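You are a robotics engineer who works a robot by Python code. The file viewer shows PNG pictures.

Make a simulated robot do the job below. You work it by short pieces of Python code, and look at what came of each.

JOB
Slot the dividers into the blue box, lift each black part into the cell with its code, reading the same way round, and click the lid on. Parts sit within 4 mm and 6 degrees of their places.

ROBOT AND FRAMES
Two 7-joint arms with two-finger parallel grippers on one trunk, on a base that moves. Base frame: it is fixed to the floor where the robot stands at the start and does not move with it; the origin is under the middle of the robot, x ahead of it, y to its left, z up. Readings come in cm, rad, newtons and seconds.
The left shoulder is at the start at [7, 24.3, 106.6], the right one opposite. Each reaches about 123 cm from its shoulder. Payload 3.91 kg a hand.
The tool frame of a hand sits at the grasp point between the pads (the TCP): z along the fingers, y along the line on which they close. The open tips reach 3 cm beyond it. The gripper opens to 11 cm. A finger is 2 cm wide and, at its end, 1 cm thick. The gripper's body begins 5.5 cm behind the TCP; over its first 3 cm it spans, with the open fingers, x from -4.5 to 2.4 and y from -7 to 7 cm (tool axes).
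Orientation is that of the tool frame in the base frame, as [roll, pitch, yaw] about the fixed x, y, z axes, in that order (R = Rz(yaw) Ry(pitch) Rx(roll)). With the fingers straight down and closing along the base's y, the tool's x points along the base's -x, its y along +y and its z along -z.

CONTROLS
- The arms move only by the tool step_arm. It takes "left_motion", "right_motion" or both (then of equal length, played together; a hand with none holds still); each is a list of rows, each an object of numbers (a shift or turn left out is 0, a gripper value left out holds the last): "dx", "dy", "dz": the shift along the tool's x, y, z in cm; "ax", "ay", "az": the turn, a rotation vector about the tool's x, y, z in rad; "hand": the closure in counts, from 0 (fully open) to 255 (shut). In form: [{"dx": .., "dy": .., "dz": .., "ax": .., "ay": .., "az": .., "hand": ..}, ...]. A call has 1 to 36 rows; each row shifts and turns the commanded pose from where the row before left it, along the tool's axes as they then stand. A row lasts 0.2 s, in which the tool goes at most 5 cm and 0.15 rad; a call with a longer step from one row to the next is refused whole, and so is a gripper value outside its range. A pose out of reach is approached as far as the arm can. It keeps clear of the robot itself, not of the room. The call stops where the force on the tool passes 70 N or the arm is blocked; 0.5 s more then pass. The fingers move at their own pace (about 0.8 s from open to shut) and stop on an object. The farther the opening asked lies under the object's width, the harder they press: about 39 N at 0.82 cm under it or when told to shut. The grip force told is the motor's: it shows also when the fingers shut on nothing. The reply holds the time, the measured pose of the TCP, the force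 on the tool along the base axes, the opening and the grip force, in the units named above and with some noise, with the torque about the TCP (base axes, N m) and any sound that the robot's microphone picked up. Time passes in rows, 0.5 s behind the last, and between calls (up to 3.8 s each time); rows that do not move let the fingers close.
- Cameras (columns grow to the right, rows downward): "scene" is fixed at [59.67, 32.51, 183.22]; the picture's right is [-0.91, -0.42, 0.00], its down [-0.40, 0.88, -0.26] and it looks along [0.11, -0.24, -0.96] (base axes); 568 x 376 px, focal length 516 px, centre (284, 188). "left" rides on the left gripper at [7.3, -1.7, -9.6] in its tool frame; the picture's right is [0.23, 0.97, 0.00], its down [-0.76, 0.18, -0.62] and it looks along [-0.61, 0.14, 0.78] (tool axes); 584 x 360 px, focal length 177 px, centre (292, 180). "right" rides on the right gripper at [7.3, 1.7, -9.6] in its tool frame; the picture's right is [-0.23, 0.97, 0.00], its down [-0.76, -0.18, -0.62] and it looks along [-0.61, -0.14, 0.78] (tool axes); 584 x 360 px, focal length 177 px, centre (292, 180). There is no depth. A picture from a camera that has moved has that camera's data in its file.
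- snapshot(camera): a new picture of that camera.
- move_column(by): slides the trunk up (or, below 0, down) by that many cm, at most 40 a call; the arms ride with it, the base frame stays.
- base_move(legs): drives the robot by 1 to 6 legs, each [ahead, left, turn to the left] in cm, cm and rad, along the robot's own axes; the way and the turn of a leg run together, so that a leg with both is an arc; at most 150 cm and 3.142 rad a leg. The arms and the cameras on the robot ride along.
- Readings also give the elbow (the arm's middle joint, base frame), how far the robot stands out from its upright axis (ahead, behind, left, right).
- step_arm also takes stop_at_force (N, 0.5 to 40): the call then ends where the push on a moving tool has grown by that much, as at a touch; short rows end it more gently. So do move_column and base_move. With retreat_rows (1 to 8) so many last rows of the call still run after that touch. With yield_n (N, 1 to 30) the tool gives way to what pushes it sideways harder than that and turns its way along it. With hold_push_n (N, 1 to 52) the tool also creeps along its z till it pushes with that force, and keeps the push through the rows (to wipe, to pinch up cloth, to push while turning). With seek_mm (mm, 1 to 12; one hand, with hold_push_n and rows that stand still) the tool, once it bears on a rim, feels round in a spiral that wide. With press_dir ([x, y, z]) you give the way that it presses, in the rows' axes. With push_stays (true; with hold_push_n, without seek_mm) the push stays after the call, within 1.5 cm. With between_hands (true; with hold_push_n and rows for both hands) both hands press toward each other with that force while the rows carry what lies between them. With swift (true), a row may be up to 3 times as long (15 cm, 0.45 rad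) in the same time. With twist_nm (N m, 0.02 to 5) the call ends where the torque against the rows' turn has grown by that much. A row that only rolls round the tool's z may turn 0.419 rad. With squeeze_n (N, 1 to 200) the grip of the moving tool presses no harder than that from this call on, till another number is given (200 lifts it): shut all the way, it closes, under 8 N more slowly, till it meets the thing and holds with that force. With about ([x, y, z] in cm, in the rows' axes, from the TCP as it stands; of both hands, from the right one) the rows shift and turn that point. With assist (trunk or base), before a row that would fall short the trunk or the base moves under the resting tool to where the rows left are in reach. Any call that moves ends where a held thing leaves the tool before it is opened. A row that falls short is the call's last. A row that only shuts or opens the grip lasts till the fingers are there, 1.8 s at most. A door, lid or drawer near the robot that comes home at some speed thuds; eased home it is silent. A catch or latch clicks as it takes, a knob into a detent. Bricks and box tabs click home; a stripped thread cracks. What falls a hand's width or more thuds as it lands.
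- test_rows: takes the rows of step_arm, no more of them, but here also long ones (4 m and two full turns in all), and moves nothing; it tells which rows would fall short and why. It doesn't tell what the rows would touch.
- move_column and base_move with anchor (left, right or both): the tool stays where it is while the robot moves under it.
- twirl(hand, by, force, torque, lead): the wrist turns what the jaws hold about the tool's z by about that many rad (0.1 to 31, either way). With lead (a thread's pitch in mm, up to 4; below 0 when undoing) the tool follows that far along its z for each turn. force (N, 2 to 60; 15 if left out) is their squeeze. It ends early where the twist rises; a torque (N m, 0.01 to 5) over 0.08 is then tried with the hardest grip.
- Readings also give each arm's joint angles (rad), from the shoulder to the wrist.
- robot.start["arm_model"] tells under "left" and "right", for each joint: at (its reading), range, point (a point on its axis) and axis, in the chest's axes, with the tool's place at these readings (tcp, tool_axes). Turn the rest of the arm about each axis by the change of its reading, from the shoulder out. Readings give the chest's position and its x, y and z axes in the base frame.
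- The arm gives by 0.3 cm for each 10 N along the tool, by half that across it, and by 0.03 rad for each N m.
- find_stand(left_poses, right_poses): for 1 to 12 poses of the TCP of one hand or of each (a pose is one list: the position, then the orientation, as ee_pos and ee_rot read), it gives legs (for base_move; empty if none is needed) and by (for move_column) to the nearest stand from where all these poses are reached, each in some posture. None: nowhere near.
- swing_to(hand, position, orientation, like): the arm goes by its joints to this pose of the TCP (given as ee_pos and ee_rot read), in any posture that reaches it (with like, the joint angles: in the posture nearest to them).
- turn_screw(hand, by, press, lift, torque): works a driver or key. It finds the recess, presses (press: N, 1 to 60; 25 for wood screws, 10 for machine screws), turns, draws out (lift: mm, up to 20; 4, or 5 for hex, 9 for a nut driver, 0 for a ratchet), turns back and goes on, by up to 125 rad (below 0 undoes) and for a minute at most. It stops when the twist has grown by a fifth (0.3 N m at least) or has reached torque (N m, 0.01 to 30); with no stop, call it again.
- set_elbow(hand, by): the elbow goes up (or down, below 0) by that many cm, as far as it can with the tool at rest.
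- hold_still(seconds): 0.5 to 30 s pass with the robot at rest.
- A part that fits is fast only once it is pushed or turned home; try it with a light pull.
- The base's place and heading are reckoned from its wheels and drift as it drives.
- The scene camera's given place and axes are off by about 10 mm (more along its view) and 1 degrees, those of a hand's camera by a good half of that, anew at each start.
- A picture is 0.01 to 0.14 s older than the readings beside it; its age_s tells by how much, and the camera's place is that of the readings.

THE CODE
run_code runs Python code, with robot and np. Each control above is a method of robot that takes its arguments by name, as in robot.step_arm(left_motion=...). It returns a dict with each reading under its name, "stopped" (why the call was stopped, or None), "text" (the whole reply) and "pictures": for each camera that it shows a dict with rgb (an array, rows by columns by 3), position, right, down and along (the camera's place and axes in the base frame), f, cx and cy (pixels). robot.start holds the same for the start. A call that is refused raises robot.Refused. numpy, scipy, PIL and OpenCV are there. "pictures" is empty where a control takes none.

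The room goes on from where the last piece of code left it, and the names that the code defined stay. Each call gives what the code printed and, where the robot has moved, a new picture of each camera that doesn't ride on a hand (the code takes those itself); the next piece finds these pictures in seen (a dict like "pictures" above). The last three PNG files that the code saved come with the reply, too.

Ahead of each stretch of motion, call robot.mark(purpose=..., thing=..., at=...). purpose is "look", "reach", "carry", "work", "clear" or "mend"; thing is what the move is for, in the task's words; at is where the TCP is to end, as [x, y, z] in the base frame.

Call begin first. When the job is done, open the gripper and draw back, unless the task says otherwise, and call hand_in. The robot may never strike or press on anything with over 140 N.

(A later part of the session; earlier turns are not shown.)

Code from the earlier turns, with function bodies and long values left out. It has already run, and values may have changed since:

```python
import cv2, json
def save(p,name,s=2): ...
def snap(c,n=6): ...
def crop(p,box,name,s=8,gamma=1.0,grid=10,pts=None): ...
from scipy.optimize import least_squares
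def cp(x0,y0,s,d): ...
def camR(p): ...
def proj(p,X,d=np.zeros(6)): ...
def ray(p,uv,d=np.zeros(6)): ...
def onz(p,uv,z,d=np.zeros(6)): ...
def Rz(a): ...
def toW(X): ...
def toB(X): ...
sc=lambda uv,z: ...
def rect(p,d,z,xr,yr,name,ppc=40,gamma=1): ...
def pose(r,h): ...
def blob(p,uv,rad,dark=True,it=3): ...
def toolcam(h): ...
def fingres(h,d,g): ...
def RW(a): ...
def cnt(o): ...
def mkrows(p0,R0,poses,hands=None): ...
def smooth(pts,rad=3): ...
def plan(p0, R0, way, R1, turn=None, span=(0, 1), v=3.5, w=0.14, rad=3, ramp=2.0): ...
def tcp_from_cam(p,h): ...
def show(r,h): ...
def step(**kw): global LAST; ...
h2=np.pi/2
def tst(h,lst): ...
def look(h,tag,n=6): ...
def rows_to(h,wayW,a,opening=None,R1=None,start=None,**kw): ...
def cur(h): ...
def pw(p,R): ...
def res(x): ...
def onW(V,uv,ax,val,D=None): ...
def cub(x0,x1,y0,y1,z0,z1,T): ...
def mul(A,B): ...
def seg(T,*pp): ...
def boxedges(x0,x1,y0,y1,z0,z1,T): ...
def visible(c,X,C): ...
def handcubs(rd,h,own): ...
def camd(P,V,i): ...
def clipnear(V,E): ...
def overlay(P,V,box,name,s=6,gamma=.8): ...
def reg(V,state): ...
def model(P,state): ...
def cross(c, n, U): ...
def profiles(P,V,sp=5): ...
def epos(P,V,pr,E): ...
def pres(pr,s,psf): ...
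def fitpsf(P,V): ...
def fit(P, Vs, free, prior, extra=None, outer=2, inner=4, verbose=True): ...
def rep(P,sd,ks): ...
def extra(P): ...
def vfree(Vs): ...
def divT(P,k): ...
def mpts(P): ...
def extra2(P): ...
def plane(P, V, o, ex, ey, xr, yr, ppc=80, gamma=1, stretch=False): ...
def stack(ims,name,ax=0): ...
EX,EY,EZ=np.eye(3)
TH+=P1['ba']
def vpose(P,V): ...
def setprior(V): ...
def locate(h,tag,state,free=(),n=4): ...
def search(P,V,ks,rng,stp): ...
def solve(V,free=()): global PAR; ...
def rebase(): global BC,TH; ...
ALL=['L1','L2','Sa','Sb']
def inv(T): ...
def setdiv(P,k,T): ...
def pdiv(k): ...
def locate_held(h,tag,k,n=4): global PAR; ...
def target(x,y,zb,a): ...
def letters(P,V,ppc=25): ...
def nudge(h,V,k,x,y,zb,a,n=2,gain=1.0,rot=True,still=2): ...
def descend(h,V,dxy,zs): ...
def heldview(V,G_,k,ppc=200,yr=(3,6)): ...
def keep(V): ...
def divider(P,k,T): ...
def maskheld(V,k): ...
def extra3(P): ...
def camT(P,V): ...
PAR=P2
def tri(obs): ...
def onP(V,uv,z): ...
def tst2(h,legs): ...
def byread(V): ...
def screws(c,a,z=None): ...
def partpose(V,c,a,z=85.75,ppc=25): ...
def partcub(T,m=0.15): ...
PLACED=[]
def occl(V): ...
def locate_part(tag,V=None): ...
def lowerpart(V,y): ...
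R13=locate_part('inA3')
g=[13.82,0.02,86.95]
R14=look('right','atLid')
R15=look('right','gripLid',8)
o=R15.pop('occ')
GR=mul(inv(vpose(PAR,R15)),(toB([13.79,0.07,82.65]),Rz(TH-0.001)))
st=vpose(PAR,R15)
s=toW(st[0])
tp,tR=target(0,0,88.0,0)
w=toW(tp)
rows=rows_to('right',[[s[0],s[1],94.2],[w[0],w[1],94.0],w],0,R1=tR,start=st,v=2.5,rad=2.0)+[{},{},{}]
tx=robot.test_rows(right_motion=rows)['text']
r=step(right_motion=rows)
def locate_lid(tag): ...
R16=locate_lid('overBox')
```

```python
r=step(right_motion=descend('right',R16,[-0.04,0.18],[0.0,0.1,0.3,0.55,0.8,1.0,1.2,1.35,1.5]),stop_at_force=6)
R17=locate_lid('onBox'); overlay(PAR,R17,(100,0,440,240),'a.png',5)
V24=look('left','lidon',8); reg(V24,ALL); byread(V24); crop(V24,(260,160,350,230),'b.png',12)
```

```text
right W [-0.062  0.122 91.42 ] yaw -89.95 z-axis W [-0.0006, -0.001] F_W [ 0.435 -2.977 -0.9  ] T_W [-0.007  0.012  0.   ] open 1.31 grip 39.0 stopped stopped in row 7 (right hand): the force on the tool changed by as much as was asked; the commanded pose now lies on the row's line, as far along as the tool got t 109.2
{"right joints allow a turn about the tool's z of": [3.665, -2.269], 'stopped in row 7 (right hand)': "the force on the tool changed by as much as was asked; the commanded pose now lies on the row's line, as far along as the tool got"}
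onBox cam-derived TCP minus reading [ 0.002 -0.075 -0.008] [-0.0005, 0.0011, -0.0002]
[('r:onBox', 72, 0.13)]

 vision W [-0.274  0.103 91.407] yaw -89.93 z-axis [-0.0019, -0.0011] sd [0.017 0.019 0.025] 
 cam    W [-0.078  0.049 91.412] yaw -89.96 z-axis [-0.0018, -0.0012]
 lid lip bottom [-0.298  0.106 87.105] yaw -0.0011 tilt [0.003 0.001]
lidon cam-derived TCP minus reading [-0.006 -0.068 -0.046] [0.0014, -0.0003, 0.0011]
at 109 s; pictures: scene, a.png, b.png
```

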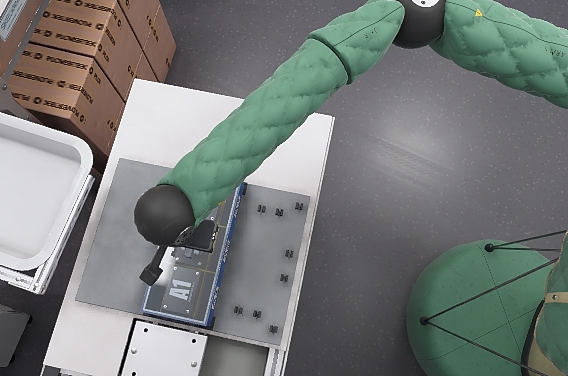

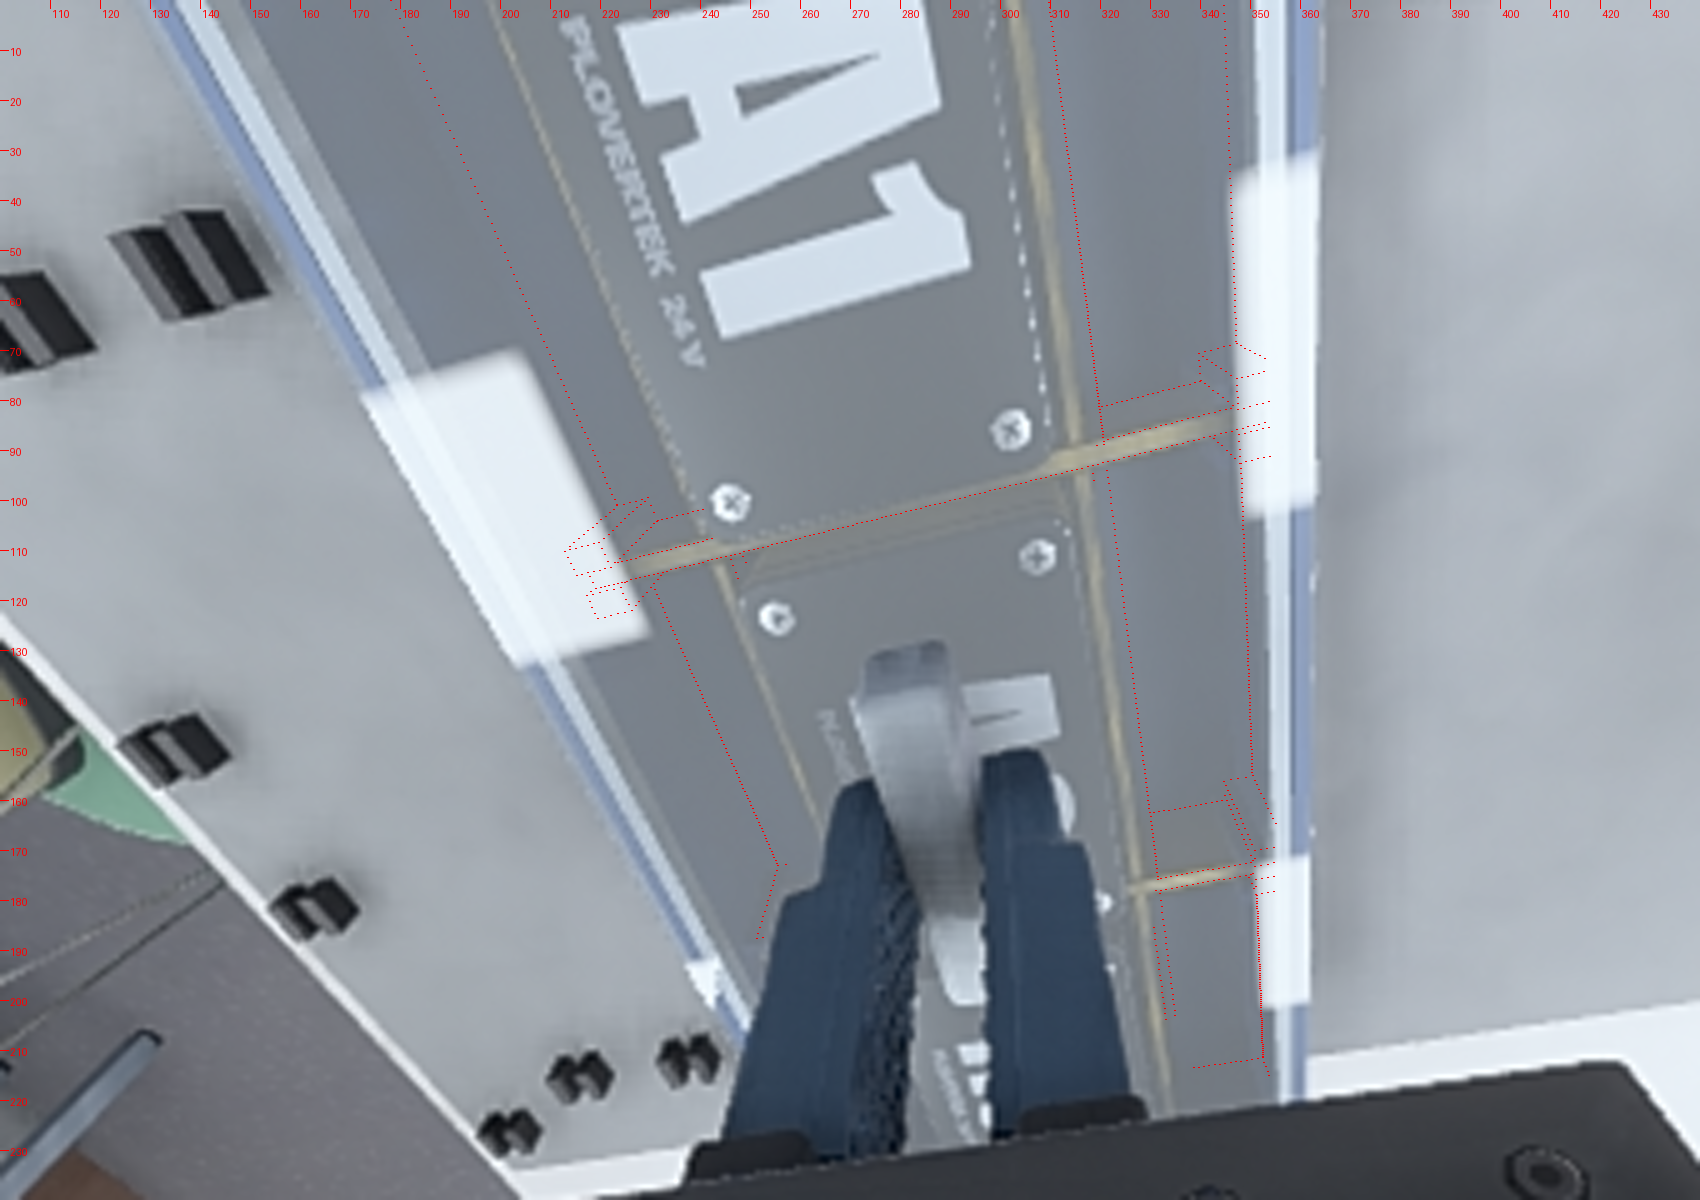

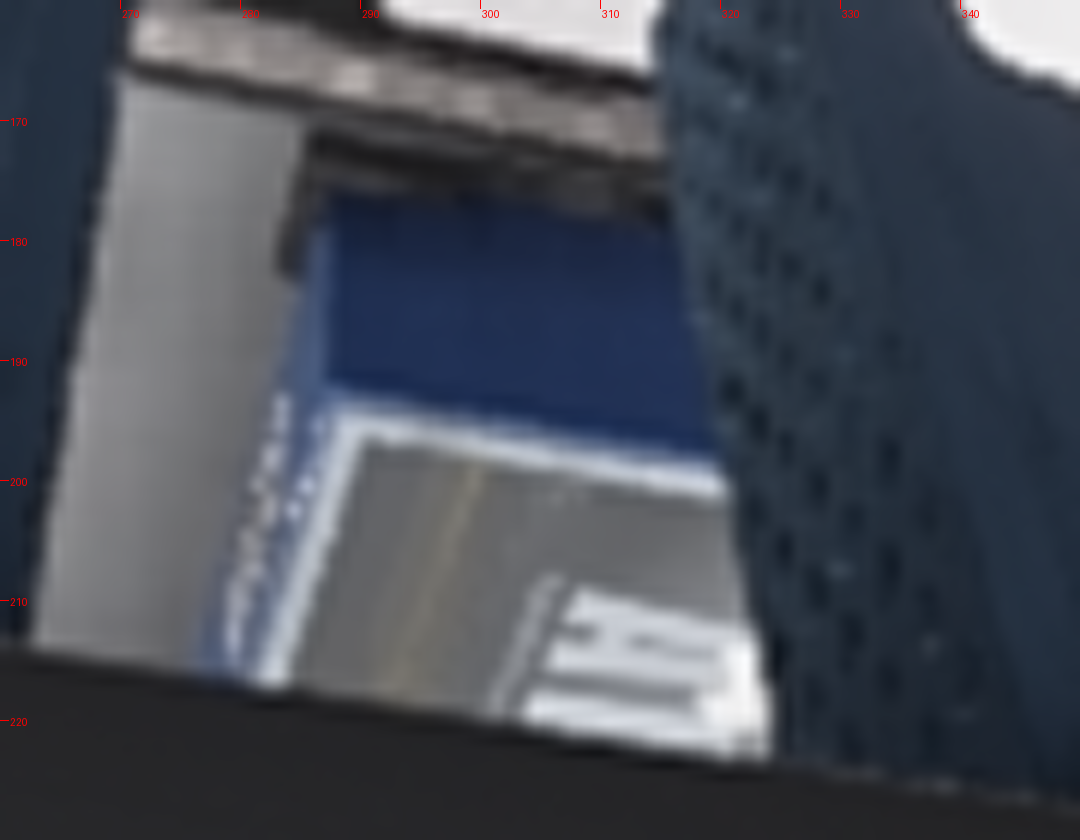

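```python
s16=[blob(R16,uv,5,dark=False) for uv in cp(100,0,5,dict(a=(733,468),b=(1005,397),c=(777,583),d=(1030,523))).values()]
SW=np.array([onP(R16,uv,86.92) for uv in s16]); print(SW)
def byscrews(V,guess):
    ob=np.array([blob(V,uv,5.2,dark=False,it=6) for uv in guess]); ks=vfree([V]); e=setprior(V); m=np.array([PAR['right%d'%k] for k in range(6)])
    s=least_squares(lambda x: np.r_[((proj(V,toB(SW),m+x)-ob)/0.15).ravel(),(x-e)/[.15,.15,.15,.001,.001,.001]],e)
    for k,x in zip(ks,s.x): PAR[k]=x
    T=mul(vpose(PAR,V),GR); print(' by screws',pw(*vpose(PAR,V)),'lip',toW(T[0]),'cost %.1f'%s.cost); return ob
byscrews(R16,s16)
s17=byscrews(R17,list(cp(100,0,5,dict(a=(731,502),b=(1011,430),c=(777,618),d=(1038,557))).values()))
robot.mark(purpose='work',thing='lid',at=target(0,0,86.82,0)[0].tolist())
r=step(right_motion=[dict(dx=-0.07,dz=0.1)]+[dict(dz=0.15)]*9,stop_at_force=35)
print(r['text'][:300])
R18=look('right','pressed',8); reg(R18,ALL); s18=byscrews(R18,s17)
crop(R18,(100,0,440,240),'a.png',5)
```

```text
[[-2.16   5.293 86.92 ]
 [ 2.197  5.279 86.92 ]
 [-2.115  3.479 86.92 ]
 [ 2.25   3.476 86.92 ]]
 by screws W [ 0.059 -0.191 92.249] yaw -89.98 z-axis [0.0001, 0.0001] lip [ 0.044 -0.183 87.947] cost 0.5
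 by screws W [ 0.037  0.102 91.421] yaw -89.99 z-axis [-0.001, -0.0011] lip [ 0.017  0.105 87.119] cost 4.1
right W [-0.001  0.077 91.32 ] yaw -89.95 z-axis W [0.0016, 0.001] F_W [ 1.646  1.772 29.7  ] T_W [-0.135  0.083 -0.01 ] open 1.31 grip 39.2 stopped None t 111.5
{"right joints allow a turn about the tool's z of": [3.665, -2.269], 'heard': 'snap'}
clock: 111.5
left_ee_pos: [67.97, 48.51, 100.17]
left_ee_rot: [-3.133, 0.005, 1.802]
left_contact_force: [-1.0, -0.6, -0.6]
left_torque: [-0.03, 0.01, 0.01]
left_opening: 3.21
left_grasp_force: 0.1
left_joint angles: [-0.698, 1.965, 0.763, 1.909, 1.862, -1.496, -0.745]
left_elbow: [23.99, 73.01, 122
pressed cam-derived TCP minus reading [-0.101 -0.07   0.076] [0.0018, 0.0011, 0.0012]
 by screws W [ 0.028  0.058 91.321] yaw -89.97 z-axis [0.0015, 0.002] lip [ 0.019  0.074 87.019] cost 9.5
at 111 s; pictures: scene, a.png
```

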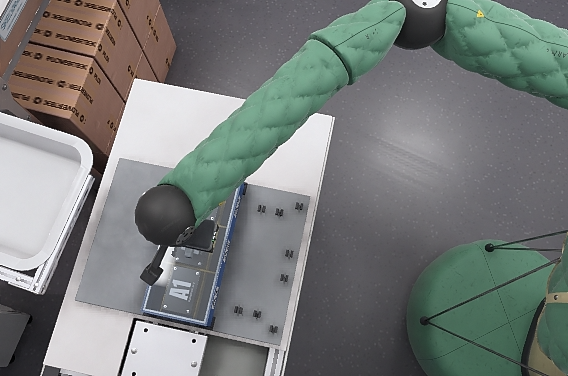

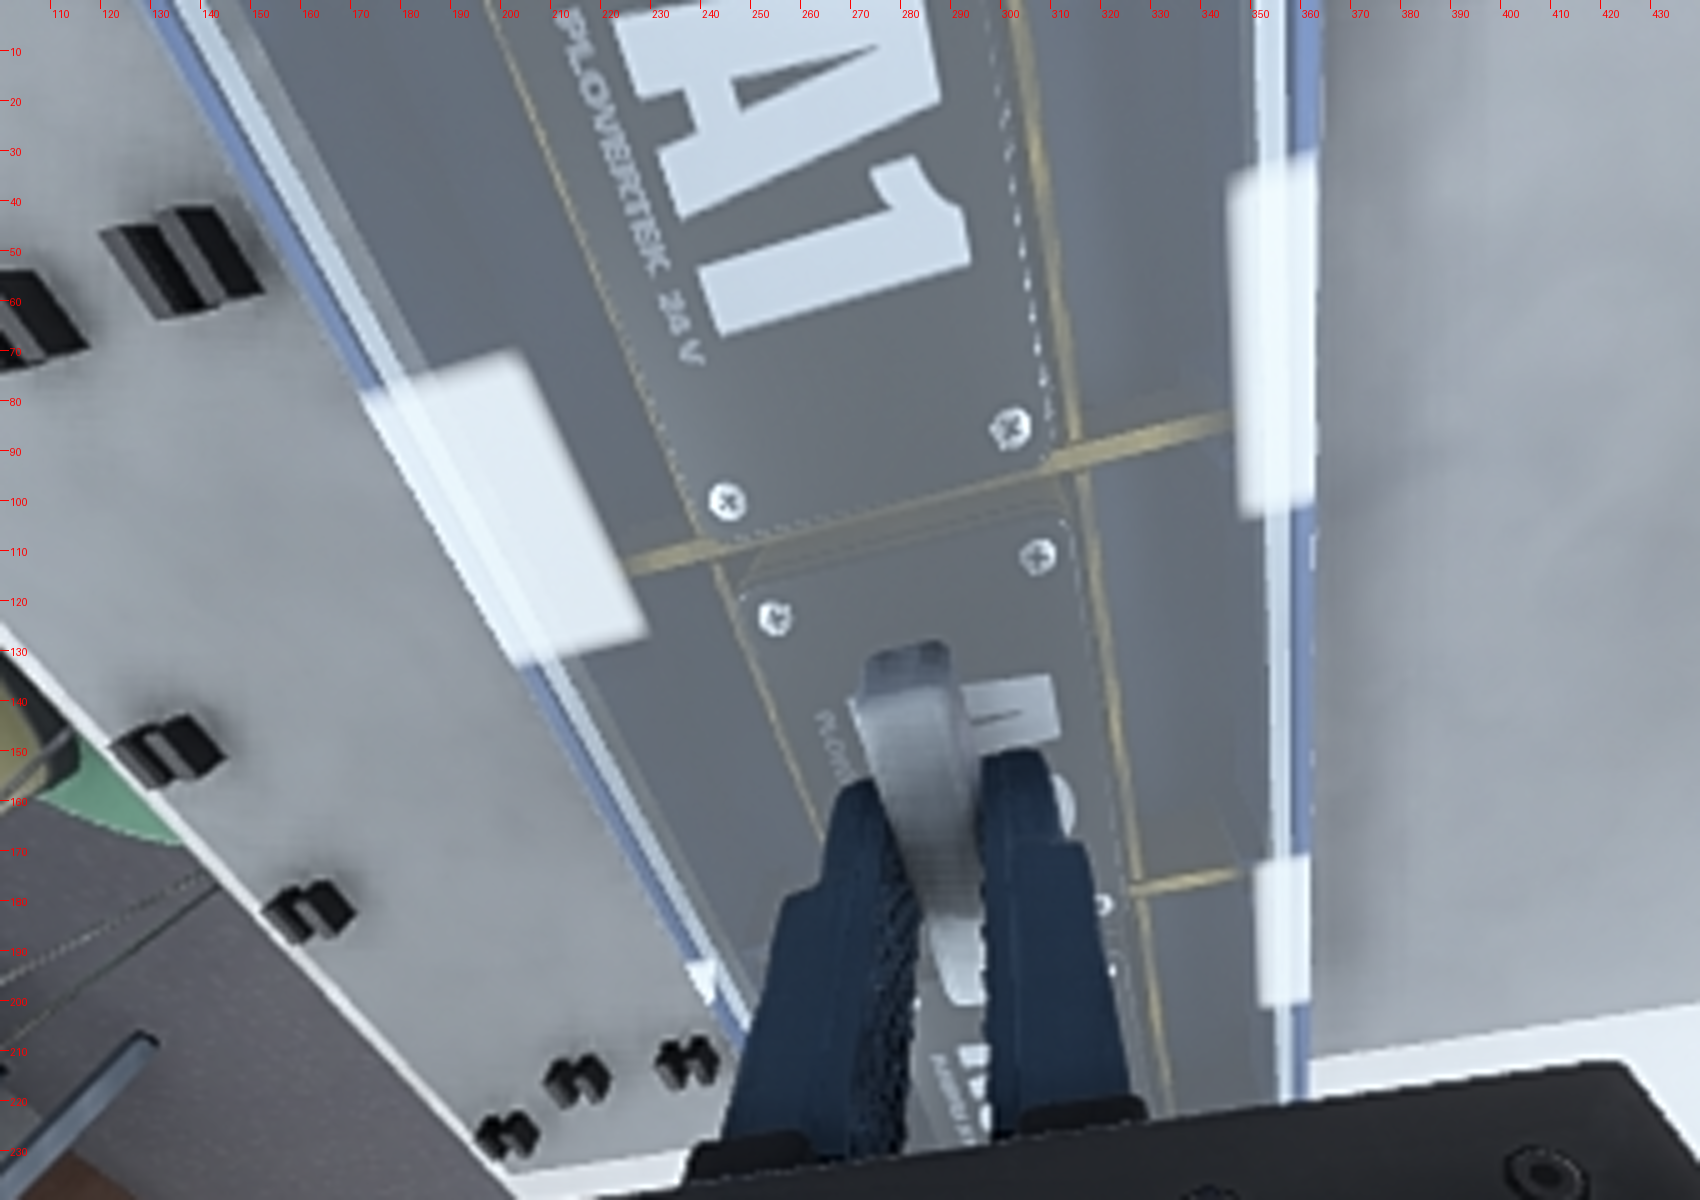

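```python
r=step(right_motion=[dict(dz=-0.42)]*3+[{},{}])
F=r['right_mean force'][2]; up=float(np.clip((F+3.5)/25,0,0.45)); print(F,up)
if up>0.03: r=step(right_motion=[dict(dz=-up),{},{},{}])
R19=look('right','pull',8); reg(R19,ALL); s19=byscrews(R19,s18)
print('rack clips shift',cv2.phaseCorrelate(R18['rgb'][30:80,95:160,0].copy(),R19['rgb'][30:80,95:160,0].copy())[0])
crop(R19,(100,0,440,240),'a.png',4)
```

```text
right W [-0.001  0.077 91.33 ] yaw -89.95 z-axis W [0.0016, 0.001] F_W [ 1.993 -0.26   3.2  ] T_W [ 0.453 -0.126  0.   ] open 1.31 grip 39.3 stopped None t 112.5
{'left_mean force': [0.12, 0.17, -0.38], 'right_mean force': [0.36, -0.79, 4.07], "right joints allow a turn about the tool's z of": [3.665, -2.269]}
4.07 0.3028
right W [-0.074  0.115 91.17 ] yaw -89.83 z-axis W [-0.0006, 0.001] F_W [-0.685 -1.175 -2.8  ] T_W [0.148 0.017 0.12 ] open 1.31 grip 39.1 stopped None t 113.4
{'left_mean force': [-0.02, -0.15, -0.22], 'right_mean force': [1.1, -0.25, -3.39], "right joints allow a turn about the tool's z of": [3.665, -2.269]}
pull cam-derived TCP minus reading [-0.073 -0.074  0.229] [0.0019, 0.0004, 0.0009]
 by screws W [ 0.042  0.058 91.322] yaw -89.89 z-axis [-0.0003, 0.0019] lip [ 0.025  0.073 87.02 ] cost 12.7
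rack clips shift (0.4321897025585386, -0.154529951525479)
at 113 s; pictures: scene, a.png
```

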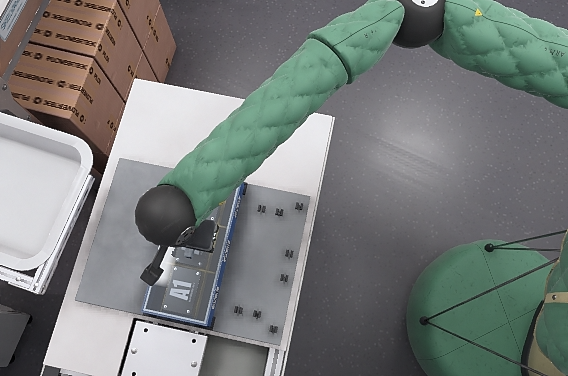

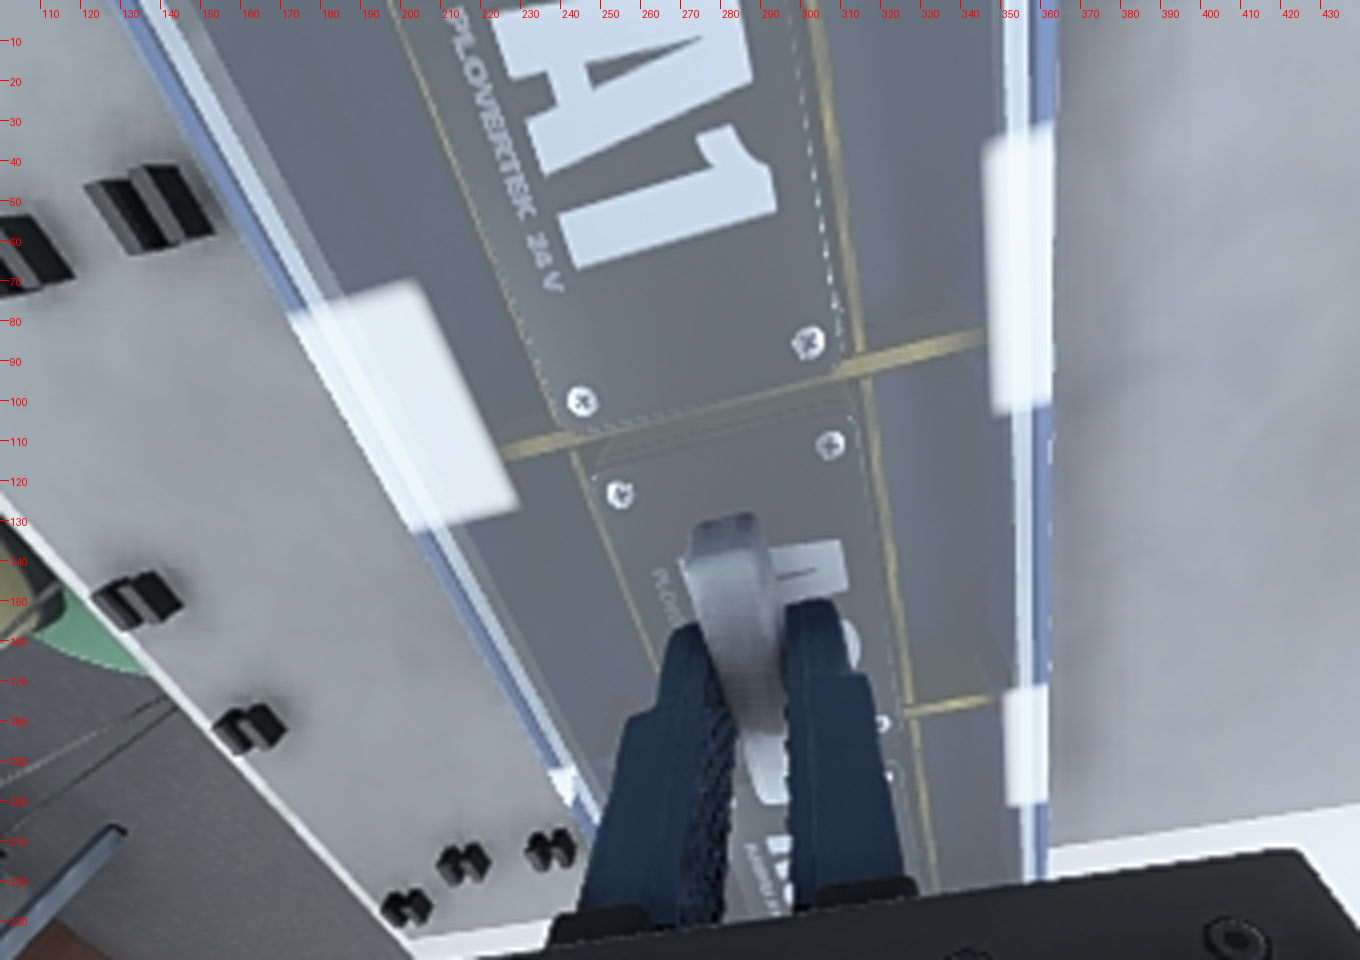

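```python
st=vpose(PAR,R19); s=toW(st[0]); E_=[-10,-22,103]
rows=rows_to('right',[[s[0],s[1],98],E_],-h2,start=st,v=4,rad=4)
tx=robot.test_rows(right_motion=rows)['text']; assert tx.startswith('every')
robot.mark(purpose='clear',thing='lid',at=toB(E_).tolist())
r=step(right_motion=[dict(hand=cnt(5.0))])
rows[1]['hand']=0
r=step(right_motion=rows)
CF=look('scene','final',10); reg(CF,ALL)
V25=look('left','final',8); reg(V25,ALL); byread(V25); crop(V25,(260,160,350,230),'b.png',10)
stack([plane(PAR,CF,[0,0,86.92],-EY,EX,(-16,16),(-8,8),45,1.6),plane(PAR,CF,[0,0,87.6],-EY,EX,(-16,16),(-8,8),45,1.0)],'a.png')
```

```text
right W [ 0.02 -0.01 91.47] yaw -89.83 z-axis W [-0.0006, -0.001] F_W [1.522 0.364 1.5  ] T_W [ 0.007 -0.012 -0.02 ] open 5.03 grip 0.0 stopped None t 114.2
{'left_mean force': [-0.06, -0.15, -0.14], 'right_mean force': [0.1, 0.06, -1.15], "right joints allow a turn about the tool's z of": [3.665, -2.269]}
right W [-10.339 -22.001 103.2  ] yaw -90.23 z-axis W [0.0036, 0.004] F_W [-0.078 -1.214 -0.1  ] T_W [ 0.01  -0.002  0.   ] open 11.04 grip 0.0 stopped None t 116.7
{"right joints allow a turn about the tool's z of": [3.665, -2.443]}
final cam-derived TCP minus reading [ 0.022 -0.082  0.036] [0.0018, 0.0003, 0.0011]
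at 117 s; pictures: scene, b.png, a.png
```

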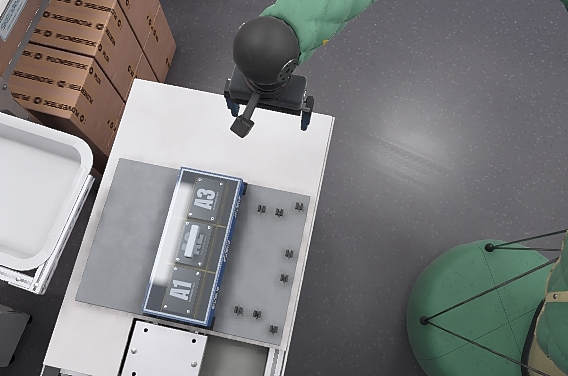

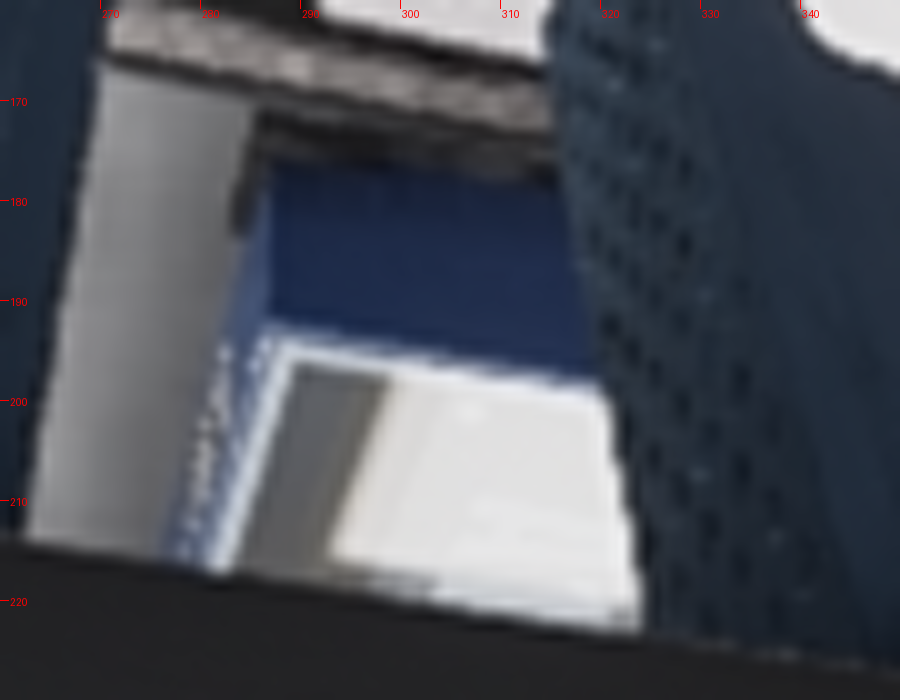

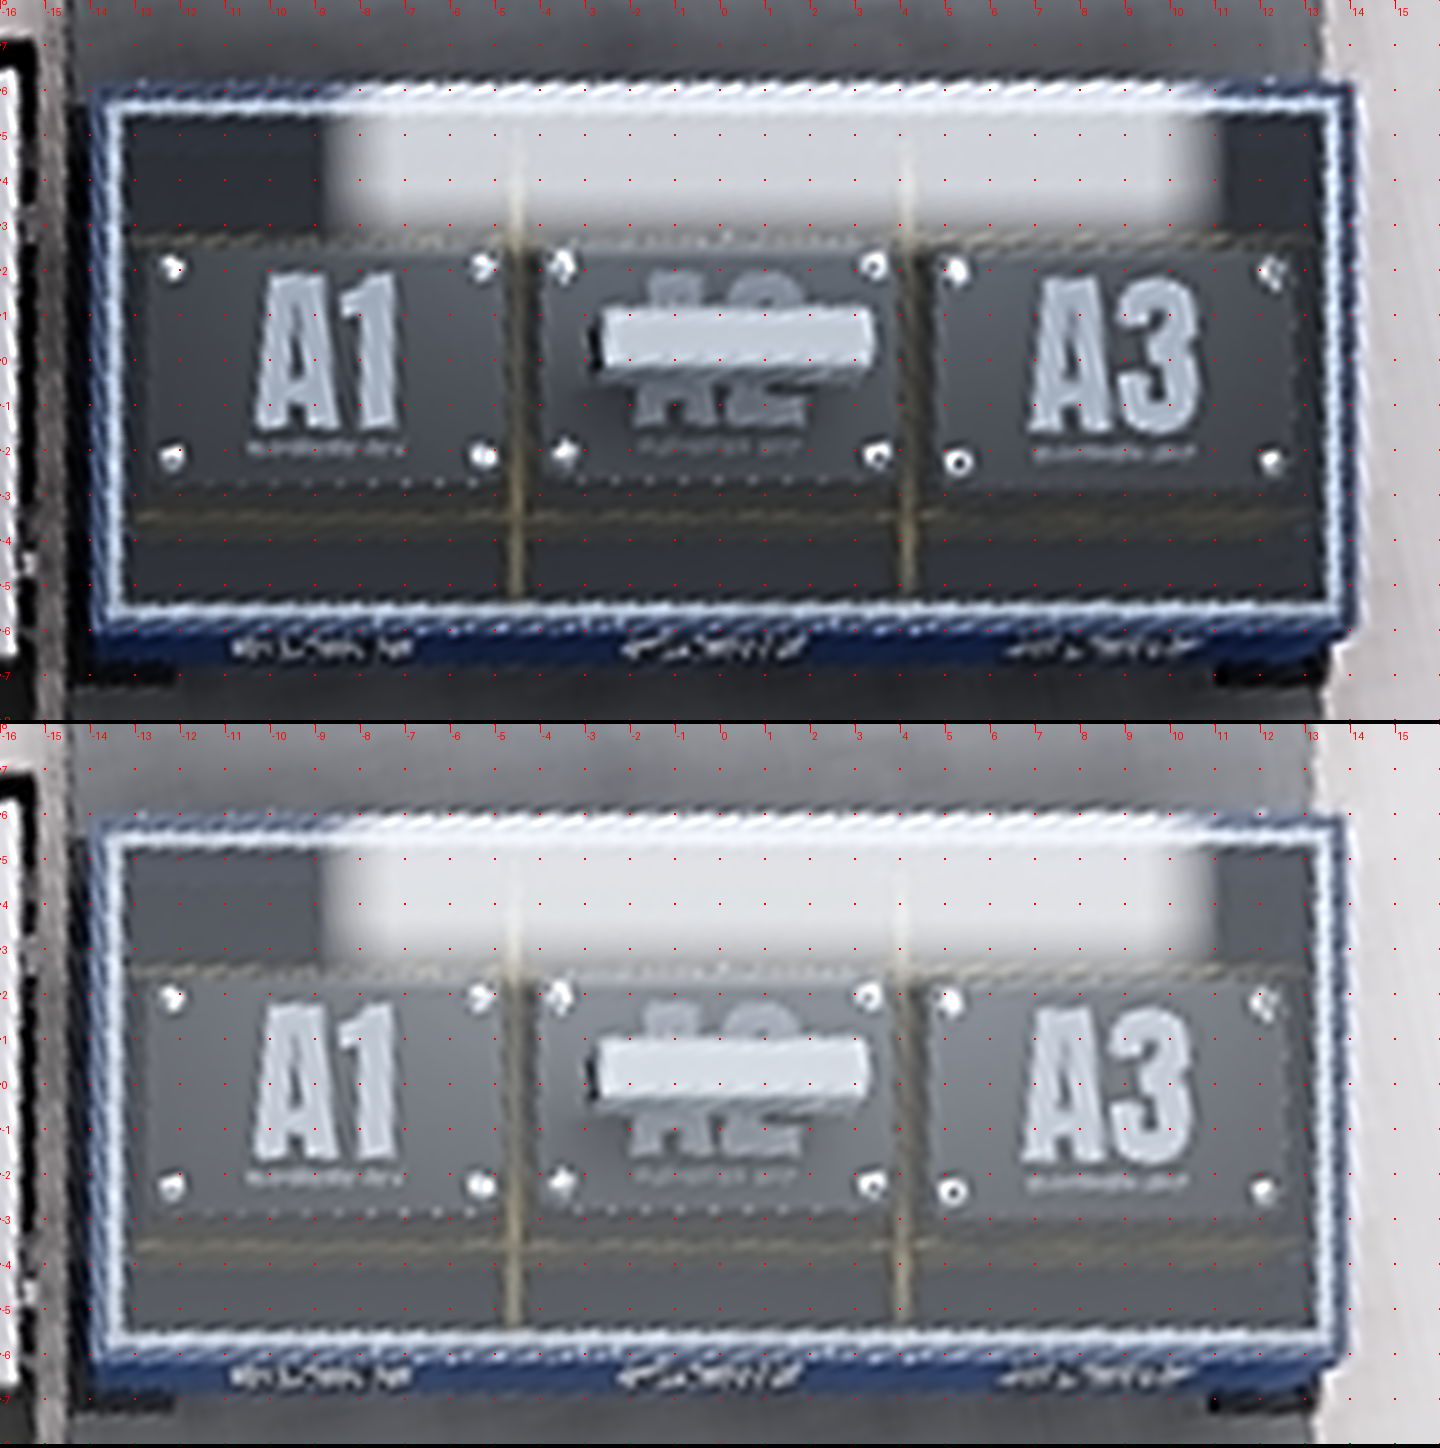

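Request:
hand_in()

```text
Handed in.
```

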